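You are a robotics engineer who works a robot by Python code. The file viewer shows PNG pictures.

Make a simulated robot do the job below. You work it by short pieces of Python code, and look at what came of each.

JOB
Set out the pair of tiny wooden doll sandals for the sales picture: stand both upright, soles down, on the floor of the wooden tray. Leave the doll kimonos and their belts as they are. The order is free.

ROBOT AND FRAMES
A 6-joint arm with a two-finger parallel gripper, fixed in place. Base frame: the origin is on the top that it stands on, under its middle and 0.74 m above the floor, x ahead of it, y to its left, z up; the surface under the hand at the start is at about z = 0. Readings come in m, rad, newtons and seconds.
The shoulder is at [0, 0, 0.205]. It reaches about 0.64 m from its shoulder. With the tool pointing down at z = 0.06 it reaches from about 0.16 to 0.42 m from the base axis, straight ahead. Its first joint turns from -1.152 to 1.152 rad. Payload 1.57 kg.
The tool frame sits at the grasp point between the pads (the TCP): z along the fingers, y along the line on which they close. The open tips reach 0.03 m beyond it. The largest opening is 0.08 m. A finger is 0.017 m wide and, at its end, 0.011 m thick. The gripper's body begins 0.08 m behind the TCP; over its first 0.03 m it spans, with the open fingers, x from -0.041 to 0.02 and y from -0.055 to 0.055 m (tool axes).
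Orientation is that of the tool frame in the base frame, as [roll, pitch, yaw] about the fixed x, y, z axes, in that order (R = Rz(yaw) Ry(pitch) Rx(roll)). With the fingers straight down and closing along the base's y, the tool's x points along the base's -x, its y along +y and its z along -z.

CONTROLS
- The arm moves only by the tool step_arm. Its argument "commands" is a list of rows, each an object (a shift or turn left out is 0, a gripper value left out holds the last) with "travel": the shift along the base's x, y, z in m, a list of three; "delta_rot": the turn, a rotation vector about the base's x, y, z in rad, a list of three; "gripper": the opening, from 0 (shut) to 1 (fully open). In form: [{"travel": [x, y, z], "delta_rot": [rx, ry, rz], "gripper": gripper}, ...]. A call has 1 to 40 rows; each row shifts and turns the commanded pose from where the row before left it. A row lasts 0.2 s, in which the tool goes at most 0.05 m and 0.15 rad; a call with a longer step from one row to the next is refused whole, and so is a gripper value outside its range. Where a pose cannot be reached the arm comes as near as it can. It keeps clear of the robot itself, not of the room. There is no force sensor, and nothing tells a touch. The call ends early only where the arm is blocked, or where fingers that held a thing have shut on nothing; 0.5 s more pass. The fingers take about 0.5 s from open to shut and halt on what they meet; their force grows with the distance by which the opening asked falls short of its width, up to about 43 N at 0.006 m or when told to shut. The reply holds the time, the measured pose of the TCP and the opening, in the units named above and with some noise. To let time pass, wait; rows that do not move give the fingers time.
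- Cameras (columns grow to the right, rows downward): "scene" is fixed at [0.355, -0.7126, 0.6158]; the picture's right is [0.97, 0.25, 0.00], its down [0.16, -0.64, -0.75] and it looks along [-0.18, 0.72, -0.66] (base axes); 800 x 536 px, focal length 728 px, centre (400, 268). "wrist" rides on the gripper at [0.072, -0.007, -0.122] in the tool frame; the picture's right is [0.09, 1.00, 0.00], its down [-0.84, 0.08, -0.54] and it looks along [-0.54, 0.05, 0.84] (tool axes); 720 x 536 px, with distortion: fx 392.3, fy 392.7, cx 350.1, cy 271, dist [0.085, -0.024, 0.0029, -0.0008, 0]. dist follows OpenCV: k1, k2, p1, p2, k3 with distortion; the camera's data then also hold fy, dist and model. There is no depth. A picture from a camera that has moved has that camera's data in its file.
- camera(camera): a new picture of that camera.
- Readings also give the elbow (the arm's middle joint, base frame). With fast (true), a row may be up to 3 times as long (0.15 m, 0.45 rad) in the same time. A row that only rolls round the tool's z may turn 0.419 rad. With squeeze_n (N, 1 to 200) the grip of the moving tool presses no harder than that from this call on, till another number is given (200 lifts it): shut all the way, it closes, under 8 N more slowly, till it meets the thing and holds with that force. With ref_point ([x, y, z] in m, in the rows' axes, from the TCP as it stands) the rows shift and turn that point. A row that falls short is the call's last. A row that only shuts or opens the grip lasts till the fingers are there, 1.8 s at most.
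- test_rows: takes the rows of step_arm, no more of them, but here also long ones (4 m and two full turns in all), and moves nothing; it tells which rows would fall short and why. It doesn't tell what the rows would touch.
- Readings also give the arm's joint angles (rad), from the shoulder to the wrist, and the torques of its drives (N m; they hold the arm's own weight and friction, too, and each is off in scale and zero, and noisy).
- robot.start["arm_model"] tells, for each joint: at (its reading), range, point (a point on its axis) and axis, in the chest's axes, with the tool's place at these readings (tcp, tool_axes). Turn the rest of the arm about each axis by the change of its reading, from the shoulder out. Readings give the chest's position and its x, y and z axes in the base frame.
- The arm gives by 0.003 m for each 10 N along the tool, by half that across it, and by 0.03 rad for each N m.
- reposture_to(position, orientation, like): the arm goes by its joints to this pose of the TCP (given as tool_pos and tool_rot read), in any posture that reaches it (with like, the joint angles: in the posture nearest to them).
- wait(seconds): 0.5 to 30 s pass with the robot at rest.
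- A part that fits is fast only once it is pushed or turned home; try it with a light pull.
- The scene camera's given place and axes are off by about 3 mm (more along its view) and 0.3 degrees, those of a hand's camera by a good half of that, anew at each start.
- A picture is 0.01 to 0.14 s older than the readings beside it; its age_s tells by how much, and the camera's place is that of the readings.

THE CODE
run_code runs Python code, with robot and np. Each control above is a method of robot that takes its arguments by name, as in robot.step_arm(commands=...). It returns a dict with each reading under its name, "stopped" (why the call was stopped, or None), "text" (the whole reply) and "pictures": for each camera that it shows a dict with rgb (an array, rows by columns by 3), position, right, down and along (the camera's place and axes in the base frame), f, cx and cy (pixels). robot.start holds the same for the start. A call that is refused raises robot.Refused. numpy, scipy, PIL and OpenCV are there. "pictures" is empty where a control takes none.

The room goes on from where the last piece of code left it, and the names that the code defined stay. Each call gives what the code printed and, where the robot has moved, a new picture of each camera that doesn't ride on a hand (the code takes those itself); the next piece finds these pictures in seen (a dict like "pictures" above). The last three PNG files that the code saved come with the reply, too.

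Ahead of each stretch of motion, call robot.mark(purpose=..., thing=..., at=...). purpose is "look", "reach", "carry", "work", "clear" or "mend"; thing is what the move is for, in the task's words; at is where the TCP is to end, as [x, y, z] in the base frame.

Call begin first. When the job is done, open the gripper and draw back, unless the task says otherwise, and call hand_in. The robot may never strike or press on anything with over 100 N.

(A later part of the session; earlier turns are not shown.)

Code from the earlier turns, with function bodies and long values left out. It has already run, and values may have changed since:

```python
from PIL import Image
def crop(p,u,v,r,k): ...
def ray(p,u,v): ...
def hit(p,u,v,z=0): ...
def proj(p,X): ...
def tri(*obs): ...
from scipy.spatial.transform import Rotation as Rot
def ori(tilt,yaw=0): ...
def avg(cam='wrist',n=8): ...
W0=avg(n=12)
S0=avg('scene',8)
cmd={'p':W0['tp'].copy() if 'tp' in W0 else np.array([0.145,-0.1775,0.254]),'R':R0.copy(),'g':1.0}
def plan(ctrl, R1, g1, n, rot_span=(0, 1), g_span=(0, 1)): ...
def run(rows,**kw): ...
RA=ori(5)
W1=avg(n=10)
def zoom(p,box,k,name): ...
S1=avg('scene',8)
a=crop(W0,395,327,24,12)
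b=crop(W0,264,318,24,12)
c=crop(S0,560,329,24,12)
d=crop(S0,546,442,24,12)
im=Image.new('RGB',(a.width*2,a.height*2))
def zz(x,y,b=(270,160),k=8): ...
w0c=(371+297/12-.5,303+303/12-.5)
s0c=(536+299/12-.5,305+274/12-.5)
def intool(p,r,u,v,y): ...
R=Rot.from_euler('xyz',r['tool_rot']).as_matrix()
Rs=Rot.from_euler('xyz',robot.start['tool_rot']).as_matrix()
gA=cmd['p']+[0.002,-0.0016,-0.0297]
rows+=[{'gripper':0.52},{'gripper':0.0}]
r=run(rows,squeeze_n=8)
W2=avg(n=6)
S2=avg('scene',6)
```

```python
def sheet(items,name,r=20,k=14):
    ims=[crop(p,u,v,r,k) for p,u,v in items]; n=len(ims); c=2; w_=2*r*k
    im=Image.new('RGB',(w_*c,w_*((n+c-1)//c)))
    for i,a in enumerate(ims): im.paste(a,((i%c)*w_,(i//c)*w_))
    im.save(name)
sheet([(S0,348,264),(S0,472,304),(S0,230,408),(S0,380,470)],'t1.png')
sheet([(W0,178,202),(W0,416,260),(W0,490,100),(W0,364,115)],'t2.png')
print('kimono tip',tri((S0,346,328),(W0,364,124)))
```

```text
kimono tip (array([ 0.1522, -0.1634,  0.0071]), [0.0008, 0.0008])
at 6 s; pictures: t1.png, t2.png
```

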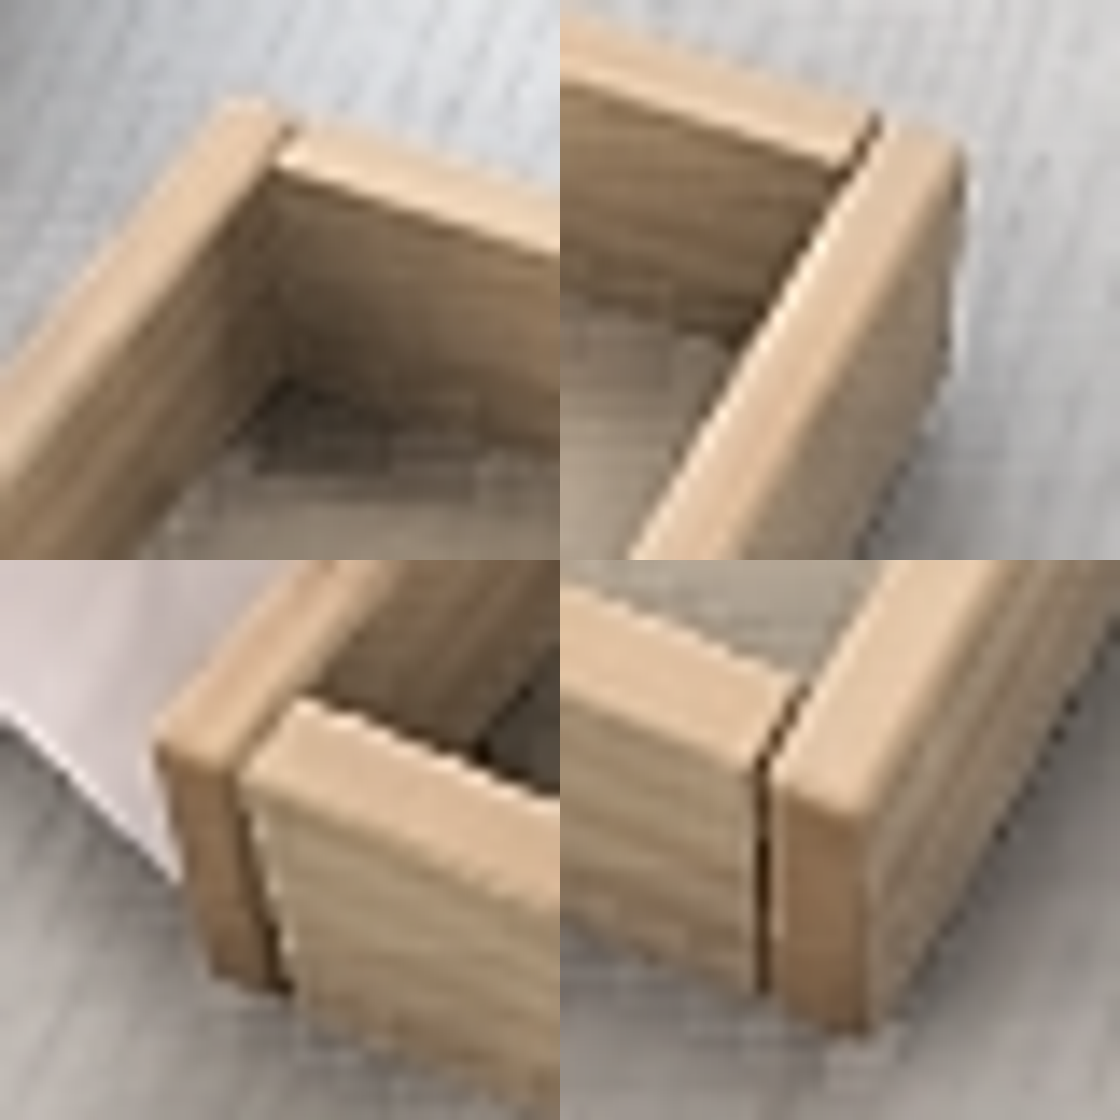

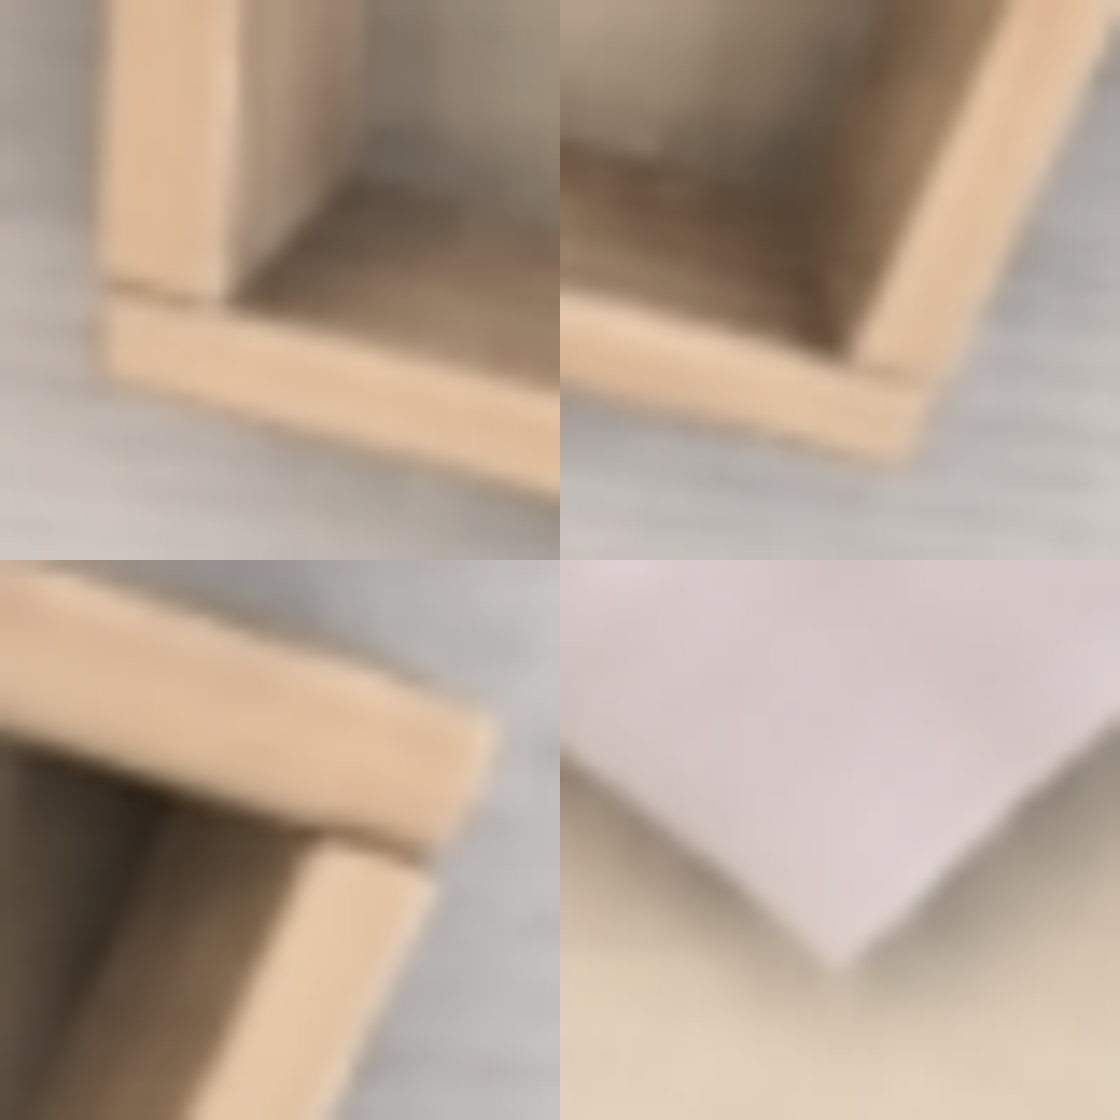

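```python
def px(u,v,x,y): return (u-20+(x%560)/14-.5, v-20+(y%560)/14-.5)
def drop(p,top,bot,ztop):
    T=hit(p,*top,ztop); hs=np.linspace(0,.05,501)
    e=[np.linalg.norm(proj(p,T-[0,0,h])-bot) for h in hs]; i=int(np.argmin(e)); return T,hs[i],round(e[i],2)
print('outer',drop(S0,px(380,470,860,820),px(380,470,872,1038),.027))
print('outer',drop(S0,px(380,470,762,765),px(380,470,765,997),.027))
print('outer',drop(S0,px(230,408,155,742),px(230,408,212,975),.027))
print('outer',drop(S0,px(472,304,968,150),px(472,304,950,365),.027))
print('inner',drop(S0,px(348,264,268,170),px(348,264,283,378),.027))
print('inner',drop(W0,px(178,202,226,305),px(178,202,358,175),.03))
print('inner',drop(W0,px(416,260,848,366),px(416,260,802,200),.03))
# inner depth from wall/floor lines
def walldepth(p,a,b,f,zt):
    A=hit(p,*a,zt);B=hit(p,*b,zt);n=np.cross(B-A,[0,0,1]);o,d=ray(p,*f);X=o+d*((A-o)@n)/(d@n);return zt-X[2]
print(walldepth(S0,px(348,264,268,170),px(472,304,838,172),px(472,304,740,345),.027),walldepth(S0,px(348,264,268,170),px(472,304,838,172),px(348,264,555,455),.027))
print(walldepth(S0,px(348,264,268,170),px(230,408,300,695),px(230,408,520,695),.027))
print(walldepth(W0,px(490,100,320,838),px(416,260,848,366),px(490,100,170,810),.03))
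```

```text
outer (array([ 0.2436, -0.3457,  0.027 ]), np.float64(0.0263), np.float64(0.37))
outer (array([ 0.2361, -0.3432,  0.027 ]), np.float64(0.0279), np.float64(0.48))
outer (array([ 0.0655, -0.3097,  0.027 ]), np.float64(0.0274), np.float64(0.25))
outer (array([ 0.2947, -0.091 ,  0.027 ]), np.float64(0.0253), np.float64(0.27))
inner (array([ 0.1218, -0.0633,  0.027 ]), np.float64(0.024800000000000003), np.float64(0.13))
inner (array([ 0.2353, -0.3321,  0.03  ]), np.float64(0.023700000000000002), np.float64(0.34))
inner (array([ 0.2818, -0.0949,  0.03  ]), np.float64(0.0245), np.float64(0.09))
0.023442763932888664 0.023150410975721767
0.02484493930565976
0.026281035810517134
at 6 s; pictures: none, as the robot has not moved
```

```python
yaw=-11; ex=np.array([np.cos(np.radians(yaw)),np.sin(np.radians(yaw)),0]); ctr=np.array([0.180,-0.198,0])
RA2=ori(5,yaw)
plA=ctr+ex*0.016-0.03*RA2[:,2]; plA[2]=gA[2]+0.004
robot.mark(purpose='carry',thing='first wooden doll sandal',at=plA.tolist())
rows,P=plan([gA+[0,0,.085],plA+[0,0,.095],plA+[0,0,.01]],RA2,0.0,14,rot_span=(.1,.85))
print(P)
r=run(rows)
W3=avg(n=8); Image.fromarray(W3['rgb']).save('w1.png'); zoom(W3,(270,160,440,260),8,'z1.png'); print(W3['position'])
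```

```text
[[ 0.3867 -0.1007  0.0356]
 [ 0.385  -0.1015  0.0457]
 [ 0.3785 -0.1049  0.0605]
 [ 0.3647 -0.112   0.076 ]
 [ 0.3443 -0.1225  0.089 ]
 [ 0.3194 -0.1354  0.098 ]
 [ 0.2922 -0.1494  0.1026]
 [ 0.2646 -0.1637  0.1027]
 [ 0.2388 -0.177   0.0979]
 [ 0.2171 -0.1882  0.0881]
 [ 0.202  -0.196   0.0741]
 [ 0.195  -0.1996  0.0597]
 [ 0.1933 -0.2005  0.0496]
 [ 0.1931 -0.2006  0.0461]]
time_s: 9.0
tool_pos: [0.194, -0.1994, 0.0468]
tool_rot: [3.14, 0.084, 2.95]
width: 0.0247
joint angles: [0.688, 0.468, 0.0, 1.995, 0.073, 0.607, -0.555]
joint torques: [-0.36, -3.95, 0.13, -1.63, -0.33, -0.12, 0.06]
elbow: [0.0922, -0.0774, 0.4021]
joints allow a turn about the tool's z of: [3.491, -2.443]
chest position: [0.0005, 0.0005, 0.2063]
chest axes: [[1.0, 0.0, 0.0], [0.0, 1.0, 0.0], [0.0, 0.0, 1.0]] 
stopped None cmd [ 0.1931 -0.2006  0.0461]
[ 0.112  -0.1912  0.161 ]
at 9 s; pictures: scene, w1.png, z1.png
```

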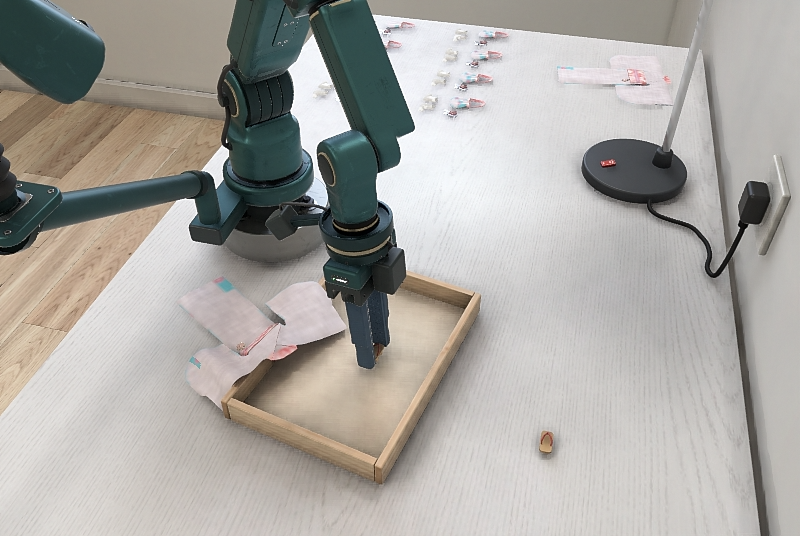

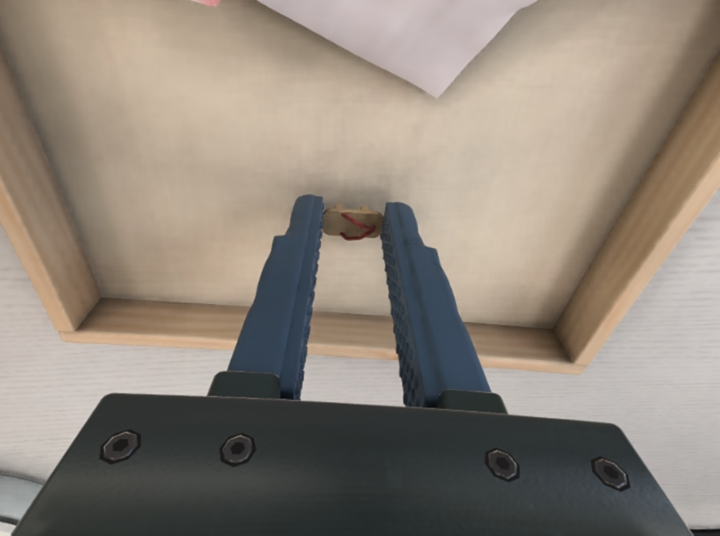

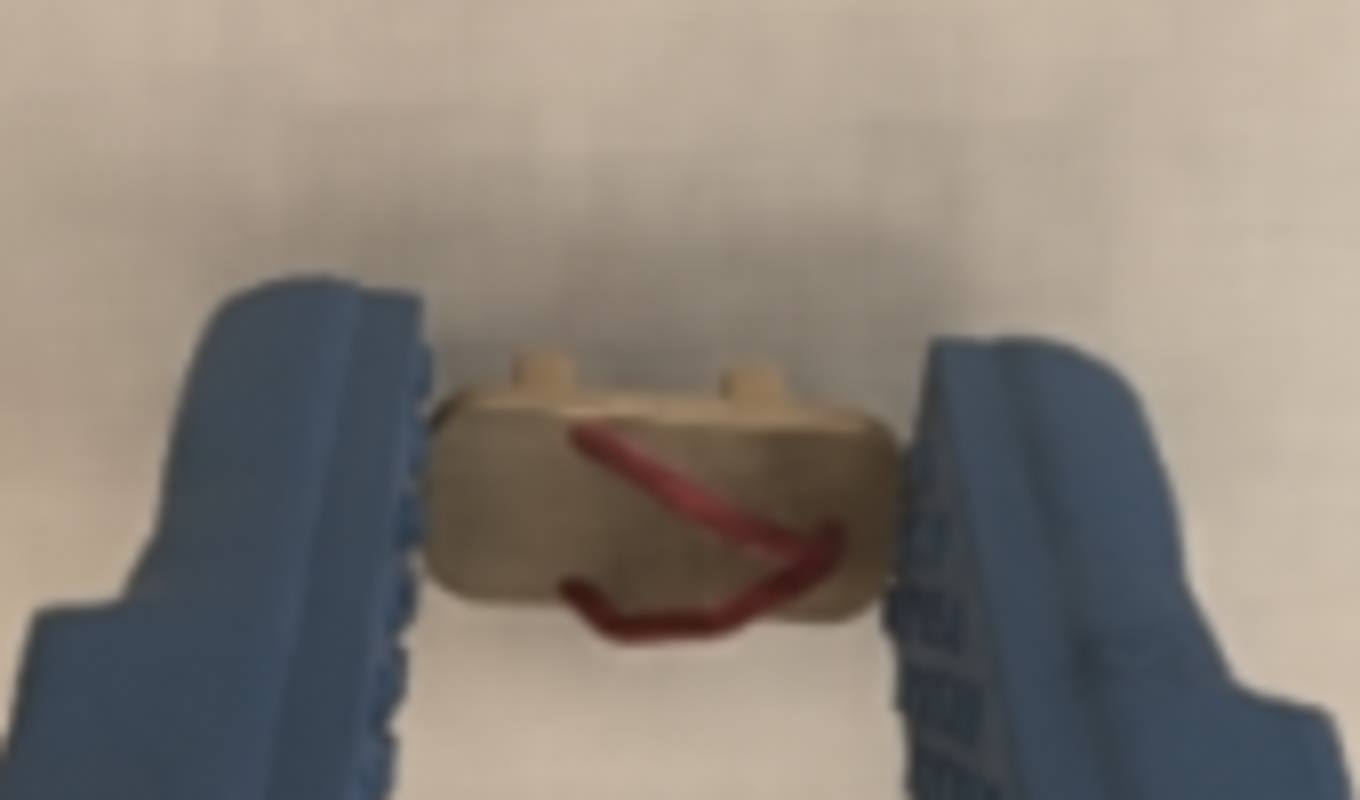

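```python
print(tri((W3,101,297),(W0,*px(178,202,358,175))),tri((W3,553,329.5),(W0,*px(416,260,802,200))))
print(tri((W3,75,331),(W0,*px(178,202,226,305))),tri((W3,573,364),(W0,*px(416,260,848,366))))
print(drop(W3,(75,331),(101,297),.029),drop(W3,(573,364),(553,329.5),.029))
for z in (.002,.004,.006,.008): print(z,np.linalg.norm(hit(W3,101,297,z)-hit(W3,553,329.5,z)),np.linalg.norm(hit(W0,*px(178,202,358,175),z)-hit(W0,*px(416,260,802,200),z)))
print(np.linalg.norm(hit(S0,*px(472,304,838,172),.027)-hit(S0,*px(380,470,808,685),.027)))
sheet([(W3,88,314),(W3,563,346)],'t1.png',r=32,k=10)
```

```text
(array([ 0.2358, -0.3323,  0.0055]), [0.0002, 0.0002]) (array([ 0.2832, -0.0951,  0.0039]), [0.0006, 0.0006])
(array([ 0.2361, -0.3326,  0.0286]), [0.0001, 0.0001]) (array([ 0.284 , -0.0946,  0.0271]), [0.0006, 0.0006])
(array([ 0.2358, -0.3322,  0.029 ]), np.float64(0.0234), np.float64(0.59)) (array([ 0.2819, -0.0965,  0.029 ]), np.float64(0.0235), np.float64(0.22))
0.002 0.24573326730439013 0.24393585542955248
0.004 0.24264228280999525 0.2426299889657968
0.006 0.23955129831560046 0.2413241225020412
0.008 0.23646031382120558 0.2400182560382856
0.2447303898642181
at 9 s; pictures: t1.png
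```

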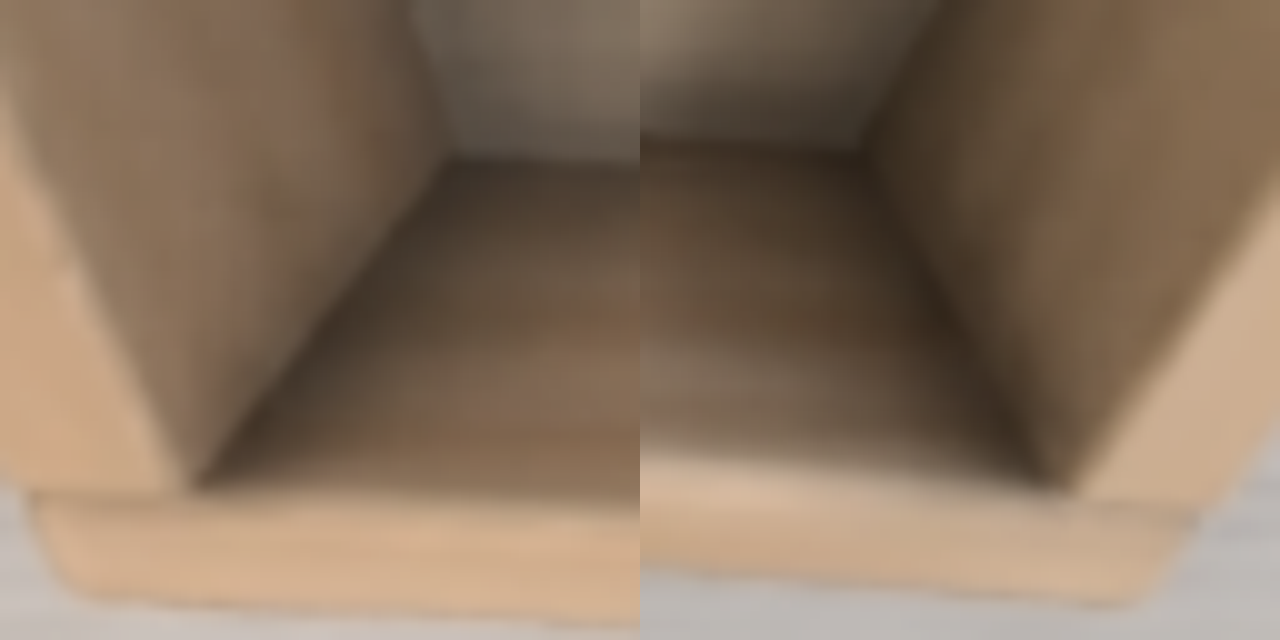

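```python
robot.mark(purpose='carry',thing='first wooden doll sandal',at=plA.tolist())
rows,P=plan([plA],RA2,0.0,4)
r=run(rows)
W4=avg(n=4); zoom(W4,(270,160,440,260),6,'z1.png'); print(W4['position'])
robot.mark(purpose='clear',thing='first wooden doll sandal',at=plA.tolist())
r=run([{'gripper':0.52}])
W5=avg(n=4); zoom(W5,(270,160,440,260),6,'z2.png')
for tilt in (15,16,17,18,20):
  for ext in (0,.005,.01,.015):
    RB=ori(tilt); tip=np.array([0.391+ext*.83,-0.260-ext*.55,0.004]); out=[]
    for q in (tip-0.03*RB[:,2],tip-0.06*RB[:,2],tip-0.03*RB[:,2]+[0,0,.02]):
        out.append('every' in robot.test_rows(commands=[{'travel':list(q-cmd['p']),'delta_rot':Rot.from_matrix(RB@cmd['R'].T).as_rotvec().tolist()}])['text'])
    print(tilt,ext,out)
```

```text
time_s: 10.1
tool_pos: [0.1936, -0.2007, 0.0369]
tool_rot: [3.14, 0.082, 2.95]
width: 0.0247
joint angles: [0.689, 0.503, 0.0, 2.0, 0.077, 0.567, -0.562]
joint torques: [0.49, -4.46, 0.06, -1.78, -0.17, 0.03, -0.06]
elbow: [0.1004, -0.0831, 0.3904]
joints allow a turn about the tool's z of: [3.491, -2.443]
chest position: [0.0005, 0.0005, 0.2063]
chest axes: [[1.0, 0.0, 0.0], [0.0, 1.0, 0.0], [0.0, 0.0, 1.0]] 
stopped None cmd [ 0.1931 -0.2006  0.0361]
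[ 0.1126 -0.1913  0.1513]
time_s: 10.7
tool_pos: [0.1936, -0.2008, 0.0368]
tool_rot: [3.14, 0.084, 2.95]
width: 0.0415
joint angles: [0.689, 0.503, 0.0, 2.0, 0.079, 0.567, -0.562]
joint torques: [-0.05, -4.4, 0.11, -1.78, -0.25, 0.01, 0.05]
elbow: [0.1004, -0.0831, 0.3904]
joints allow a turn about the tool's z of: [3.491, -2.443]
chest position: [0.0005, 0.0005, 0.2063]
chest axes: [[1.0, 0.0, 0.0], [0.0, 1.0, 0.0], [0.0, 0.0, 1.0]] 
stopped None cmd [ 0.1931 -0.2006  0.0361]
15 0 [True, True, True]
15 0.005 [True, True, True]
15 0.01 [False, True, False]
15 0.015 [False, False, False]
16 0 [True, True, True]
16 0.005 [True, True, True]
16 0.01 [True, True, False]
16 0.015 [False, False, False]
17 0 [True, True, True]
17 0.005 [True, True, True]
17 0.01 [True, True, True]
17 0.015 [False, True, False]
18 0 [True, True, True]
18 0.005 [True, True, True]
18 0.01 [True, True, True]
18 0.015 [True, True, True]
20 0 [True, True, True]
20 0.005 [True, True, True]
20 0.01 [True, True, True]
20 0.015 [True, True, True]
at 11 s; pictures: scene, z1.png, z2.png
```

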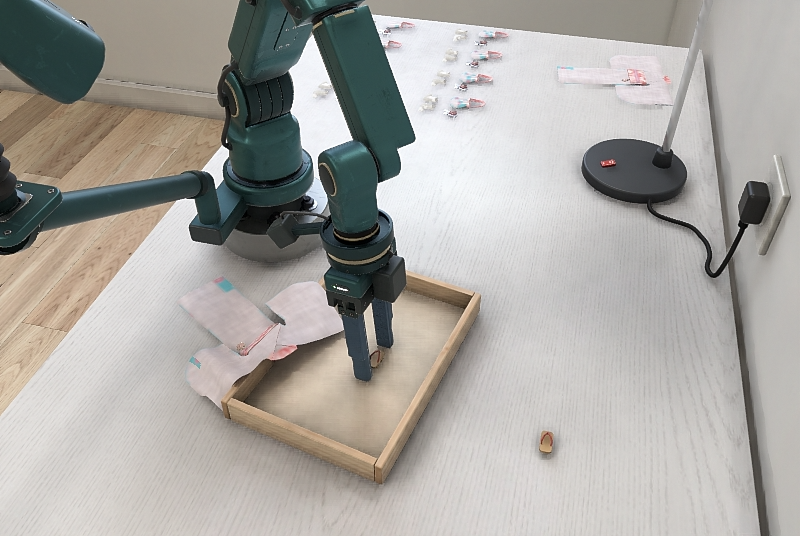

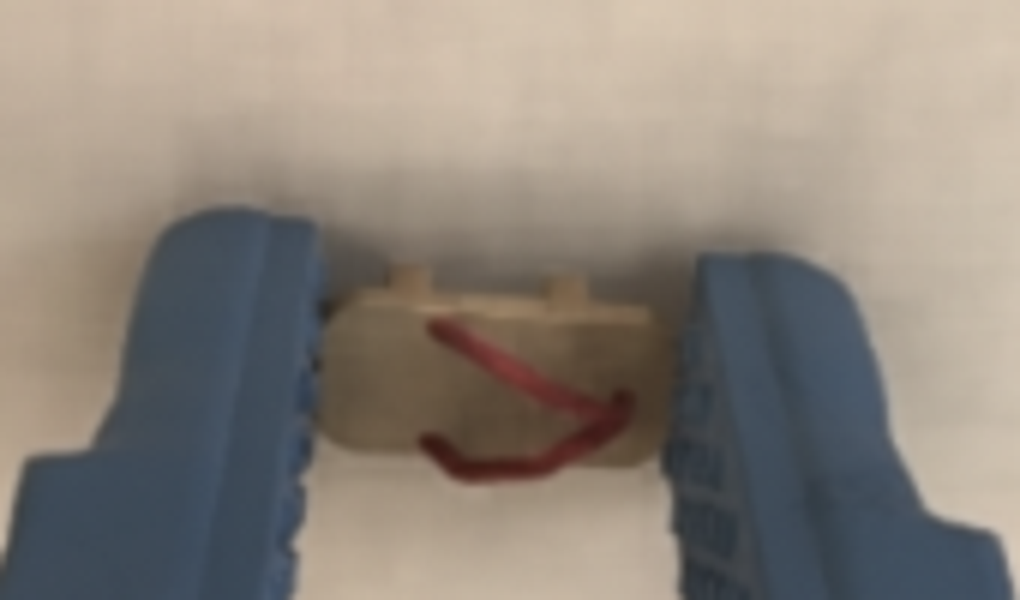

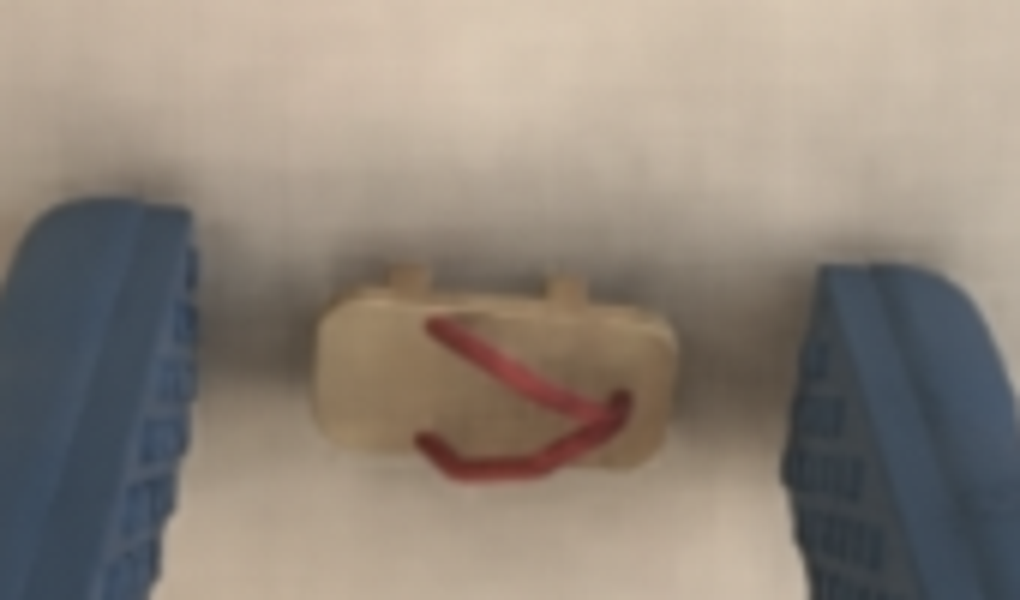

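```python
RB=ori(18); tipB=np.array([0.391,-0.2605,0.0035]); gB=tipB-0.03*RB[:,2]; preB=gB-0.025*RB[:,2]
robot.mark(purpose='reach',thing='second wooden doll sandal',at=gB.tolist())
rows,P=plan([cmd['p']+[0,0,.095],preB-0.07*RB[:,2],preB],RB,0.52,13,rot_span=(.1,.7))
print(P)
r=run(rows)
W6=avg(n=8); Image.fromarray(W6['rgb']).save('w1.png'); zoom(W6,(270,160,440,260),8,'z1.png'); print(W6['position'])
```

```text
[[ 0.1932 -0.2006  0.0397]
 [ 0.1944 -0.201   0.0502]
 [ 0.1996 -0.203   0.0662]
 [ 0.2125 -0.2078  0.0837]
 [ 0.2336 -0.2155  0.0975]
 [ 0.2598 -0.225   0.1051]
 [ 0.288  -0.2349  0.1064]
 [ 0.3151 -0.2442  0.1021]
 [ 0.3387 -0.2518  0.0931]
 [ 0.3567 -0.2571  0.081 ]
 [ 0.3678 -0.2597  0.0685]
 [ 0.3728 -0.2604  0.0592]
 [ 0.374  -0.2605  0.0558]]
time_s: 13.7
tool_pos: [0.3748, -0.2603, 0.0559]
tool_rot: [-3.138, 0.312, -3.137]
width: 0.0415
joint angles: [0.602, 1.072, 0.0, 0.752, 0.201, 1.065, -0.681]
joint torques: [0.05, -6.45, 0.15, -2.5, -0.17, -0.25, -0.04]
elbow: [0.1731, -0.1177, 0.2911]
joints allow a turn about the tool's z of: [3.665, -2.269]
chest position: [0.0005, 0.0005, 0.2063]
chest axes: [[1.0, 0.0, 0.0], [0.0, 1.0, 0.0], [0.0, 0.0, 1.0]] 
stopped None cmd [ 0.374  -0.2605  0.0558]
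[ 0.2672 -0.2664  0.1495]
at 14 s; pictures: scene, w1.png, z1.png
```

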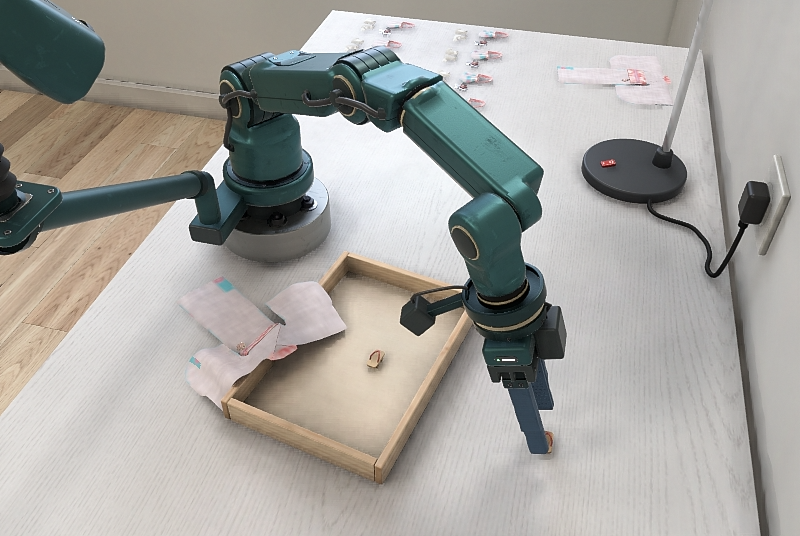

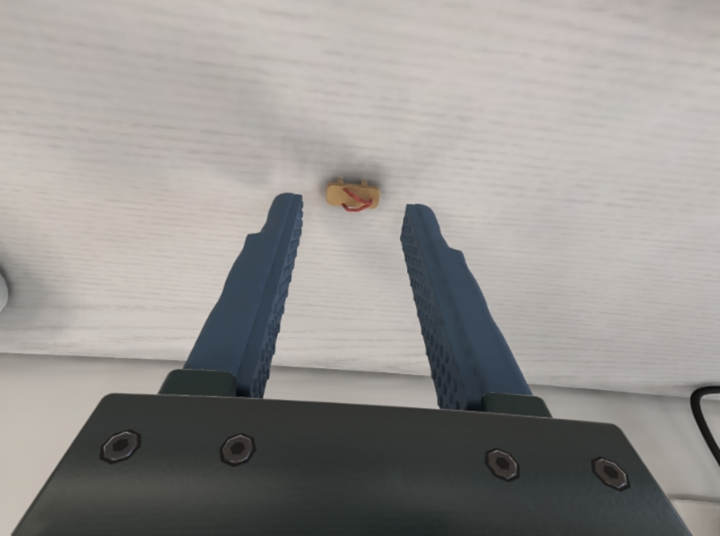

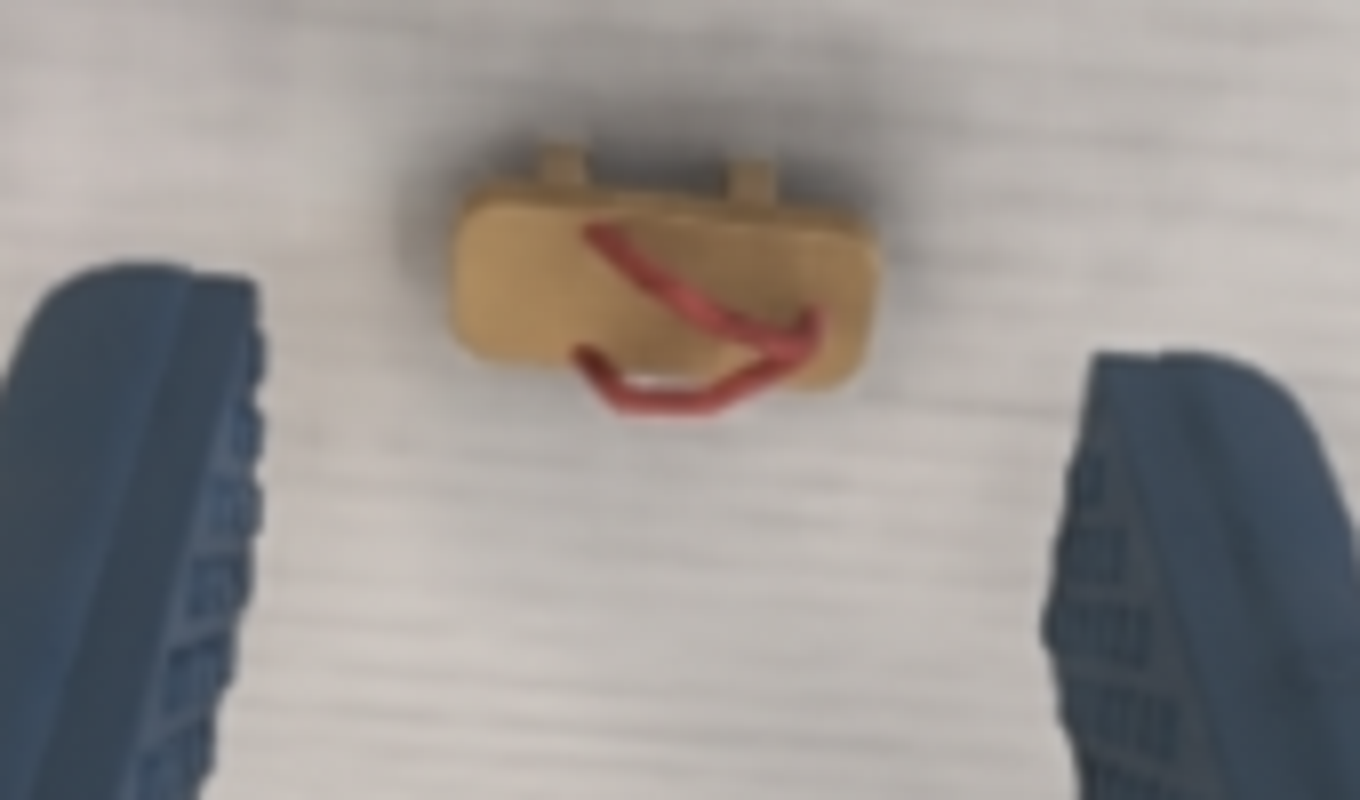

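```python
def camR(p): return np.array([p['right'],p['down'],p['along']]).T
tipc=camR(W1).T@(np.array([0.3850,-0.0970,0.0313])-W1['position'])
tipnow=W6['position']+camR(W6)@tipc
sB=hit(W6,*zz(664,294),.0065); print(tipnow,sB,sB-tipnow,'planned',gB-cmd['p'])
print(hit(W6,*zz(452,274),.0065),hit(W6,*zz(876,312),.0065))
print('teeth',hit(W6,*zz(565,143),0),hit(W6,*zz(752,160),0), 'edge',hit(W6,*zz(670,215),.0065),hit(W6,*zz(658,374),.0065))
print('A at grasp',hit(W2,*zz(662,512),.0065)-(W2['position']+camR(W2)@tipc))
```

```text
[ 0.3804 -0.2585  0.0274] [ 0.3863 -0.2585  0.0065] [ 0.0059  0.0001 -0.0209] planned [ 0.0077  0.     -0.0238]
[ 0.3863 -0.2708  0.0065] [ 0.3862 -0.246   0.0065]
teeth [ 0.3813 -0.2649  0.    ] [ 0.3813 -0.2539  0.    ] edge [ 0.3806 -0.2587  0.0065] [ 0.3924 -0.2582  0.0065]
A at grasp [0.001 0.    0.003]
at 14 s; pictures: none, as the robot has not moved
```

```python
robot.mark(purpose='reach',thing='second wooden doll sandal',at=gB.tolist())
rows,P=plan([gB],RB,0.52,5)
rows+=[{'gripper':0.52},{'gripper':0.0}]
r=run(rows,squeeze_n=8)
W7=avg(n=6); zoom(W7,(270,160,440,260),8,'z1.png'); print(W7['position'])
```

```text
time_s: 17.2
tool_pos: [0.3817, -0.26, 0.032]
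tool_rot: [-3.138, 0.312, -3.137]
width: 0.0244
joint angles: [0.59, 1.161, 0.0, 0.691, 0.201, 1.037, -0.674]
joint torques: [0.07, -7.06, 0.09, -2.73, -0.24, -0.17, 0.02]
elbow: [0.1809, -0.1219, 0.2746]
joints allow a turn about the tool's z of: [3.665, -2.269]
chest position: [0.0005, 0.0005, 0.2063]
chest axes: [[1.0, 0.0, 0.0], [0.0, 1.0, 0.0], [0.0, 0.0, 1.0]] 
stopped None cmd [ 0.3817 -0.2605  0.032 ]
[ 0.2764 -0.2661  0.124 ]
at 17 s; pictures: scene, z1.png
```

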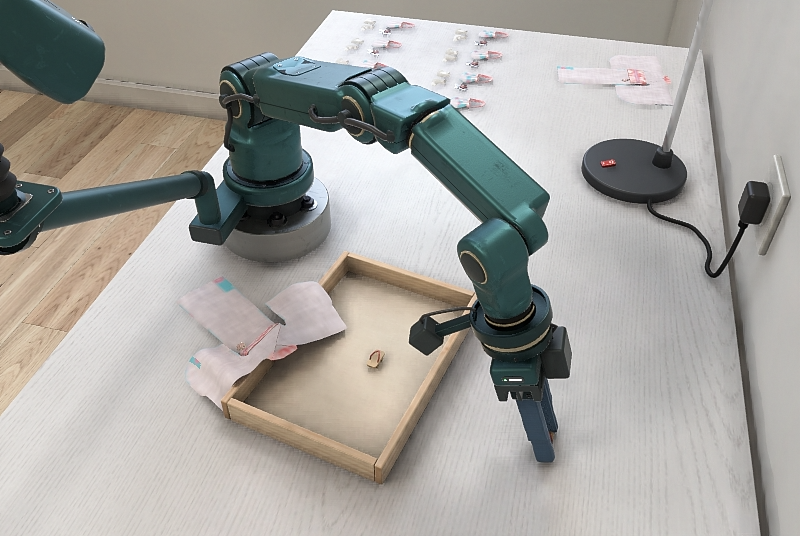

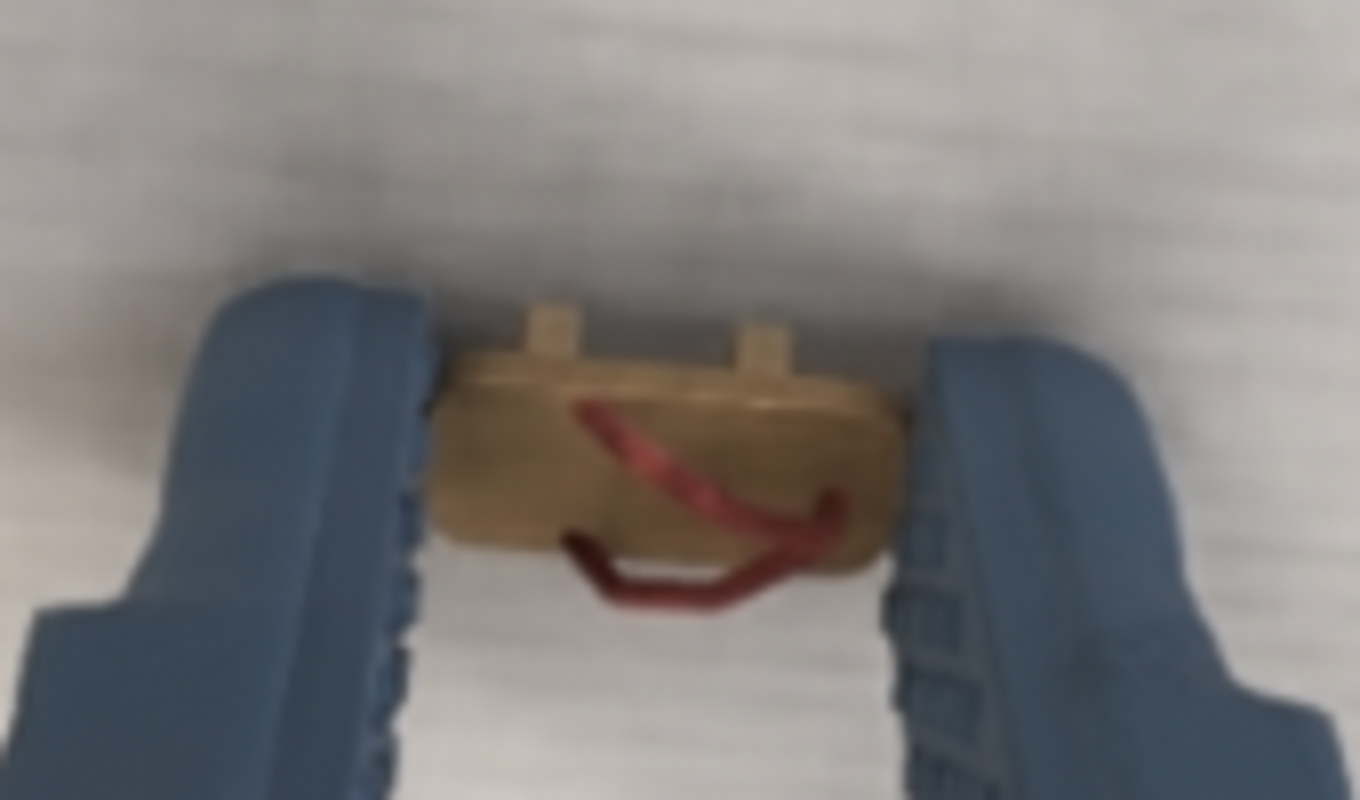

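```python
RB2=ori(18,yaw)
plB=ctr+ex*0.040-0.03*RB2[:,2]; plB[2]=gB[2]+0.0036
robot.mark(purpose='carry',thing='second wooden doll sandal',at=plB.tolist())
rows,P=plan([gB+[-.02,0.004,.085],plB+[0,0,.10],plB+[0,0,.06],plB],RB2,0.0,17,rot_span=(.15,.8))
print(P)
r=run(rows)
W8=avg(n=6); zoom(W8,(270,130,440,260),7,'z1.png'); print(W8['position'])
```

```text
[[ 0.3812 -0.2604  0.0342]
 [ 0.3792 -0.2599  0.0405]
 [ 0.3747 -0.2587  0.0503]
 [ 0.3667 -0.2563  0.0623]
 [ 0.3547 -0.2525  0.075 ]
 [ 0.3386 -0.2474  0.0869]
 [ 0.3194 -0.241   0.097 ]
 [ 0.2979 -0.2338  0.1043]
 [ 0.2752 -0.2261  0.1082]
 [ 0.2526 -0.2185  0.1075]
 [ 0.2324 -0.2115  0.1005]
 [ 0.2183 -0.2067  0.0865]
 [ 0.2123 -0.2046  0.0698]
 [ 0.2105 -0.204   0.0553]
 [ 0.2102 -0.2039  0.0445]
 [ 0.2102 -0.2039  0.0379]
 [ 0.2102 -0.2039  0.0356]]
time_s: 21.0
tool_pos: [0.2089, -0.2037, 0.0369]
tool_rot: [-3.138, 0.316, 2.951]
width: 0.0244
joint angles: [0.77, 0.471, 0.0, 2.073, 0.485, 0.368, -1.014]
joint torques: [0.16, -3.81, 0.14, -1.76, -0.03, -0.21, -0.04]
elbow: [0.0879, -0.0853, 0.3982]
joints allow a turn about the tool's z of: [4.014, -1.92]
chest position: [0.0005, 0.0005, 0.2063]
chest axes: [[1.0, 0.0, 0.0], [0.0, 1.0, 0.0], [0.0, 0.0, 1.0]] 
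stopped None cmd [ 0.2102 -0.2039  0.0356]
[ 0.1043 -0.19    0.1292]
at 21 s; pictures: scene, z1.png
```

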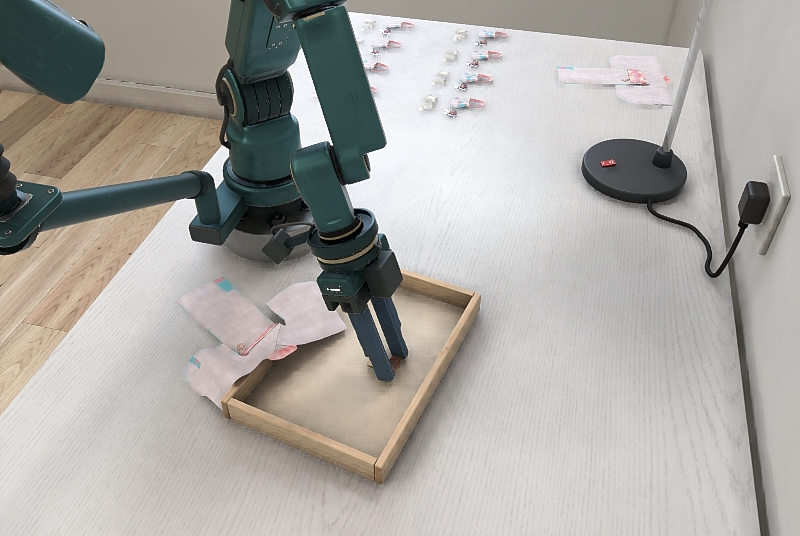

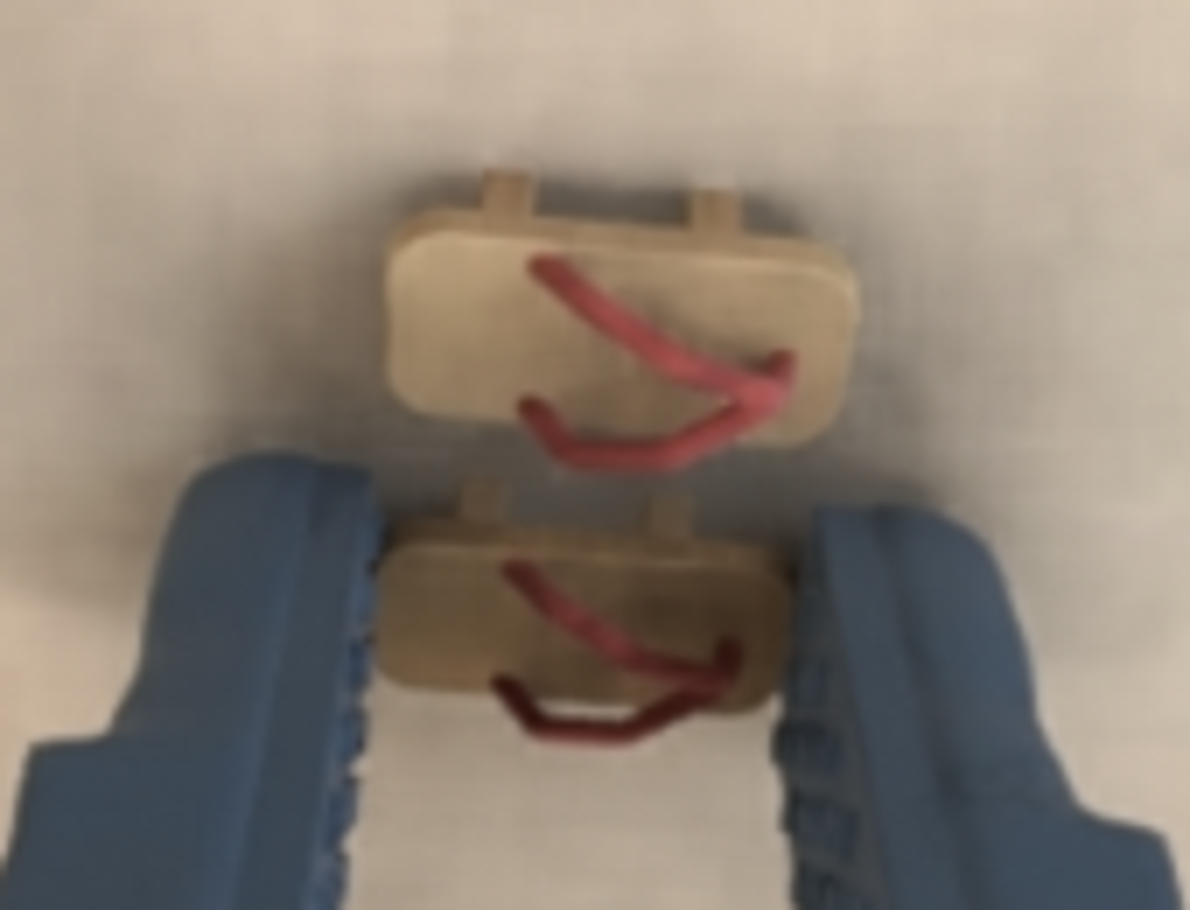

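```python
end=plB+[-0.015,0.003,0.135]
robot.mark(purpose='clear',thing='second wooden doll sandal',at=end.tolist())
cmd['g']=0.52
rows,P=plan([plB+[0,0,.07],end],RB2,1.0,8,g_span=(.15,.9))
r=run([{'gripper':0.52}]+rows)
W9=avg(n=6); S9=avg('scene',6)
Image.fromarray(W9['rgb']).save('w1.png'); zoom(S9,(345,330,425,395),12,'z2.png')
d=np.abs(S9['rgb'].astype(int)-S0['rgb'].astype(int)).max(2); Image.fromarray(np.clip(d*4,0,255).astype(np.uint8)).save('d.png')
```

```text
time_s: 23.6
tool_pos: [0.1963, -0.1996, 0.1709]
tool_rot: [-3.14, 0.316, 2.951]
width: 0.0776
joint angles: [0.787, 0.068, 0.0, 1.873, 0.215, 0.948, -0.7]
joint torques: [0.55, -3.69, 0.12, -2.93, -0.2, -0.08, -0.03]
elbow: [0.0289, -0.0298, 0.4323]
joints allow a turn about the tool's z of: [3.665, -2.269]
chest position: [0.0005, 0.0005, 0.2063]
chest axes: [[1.0, 0.0, 0.0], [0.0, 1.0, 0.0], [0.0, 0.0, 1.0]] 
stopped None cmd [ 0.1952 -0.2009  0.1706]
at 24 s; pictures: scene, w1.png, z2.png, d.png
```

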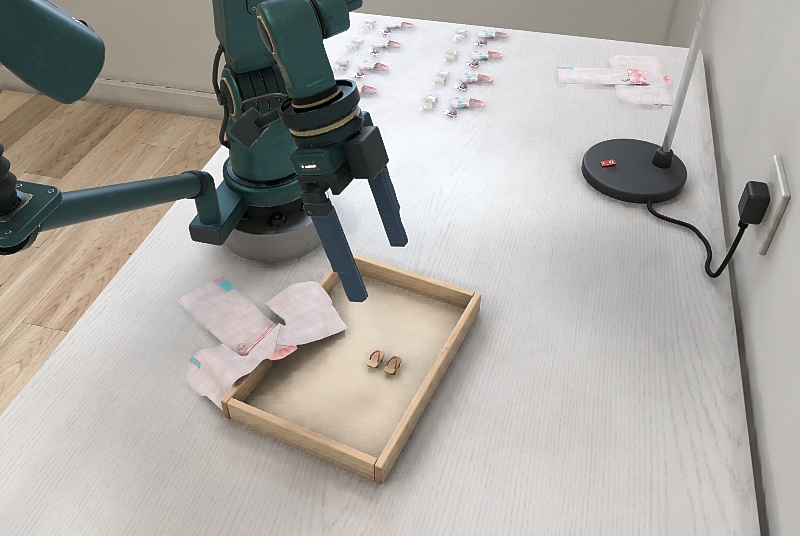

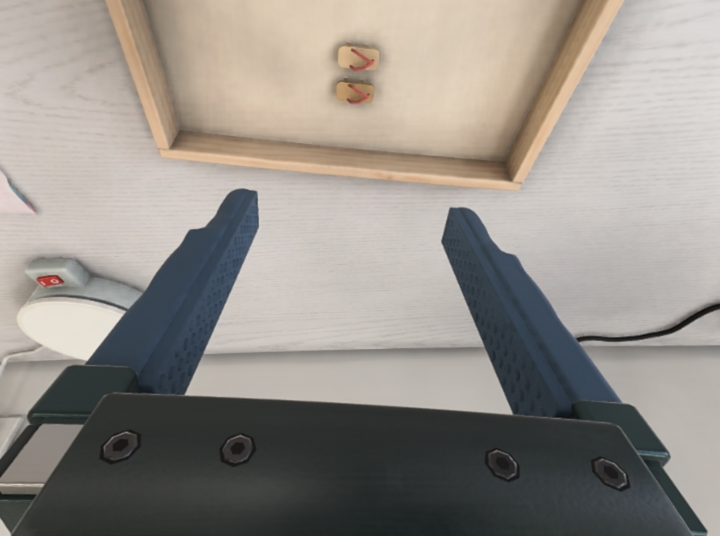

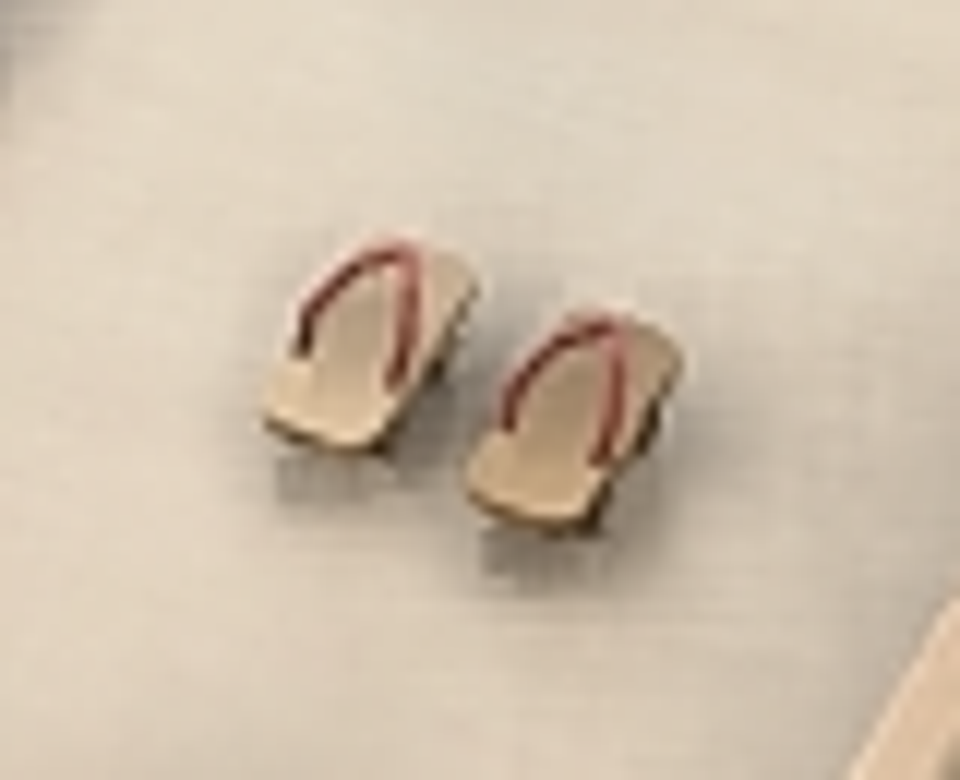

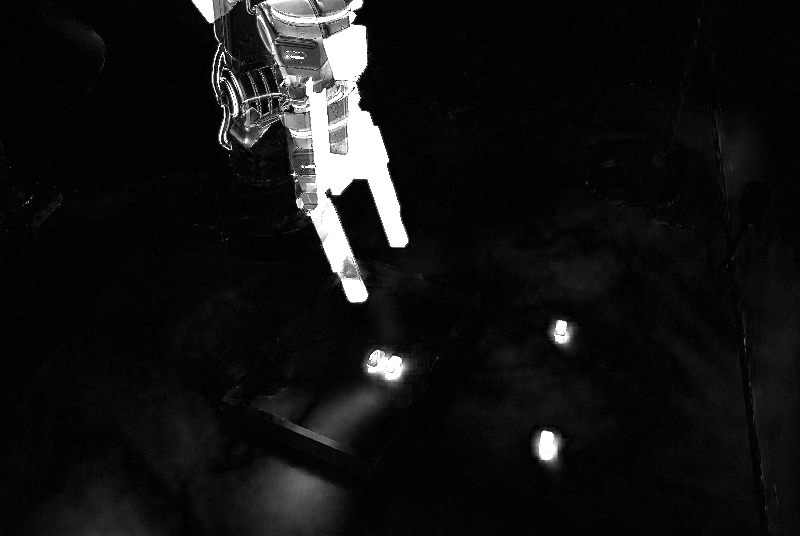

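Request:
hand_in()

```text
Handed in.
```

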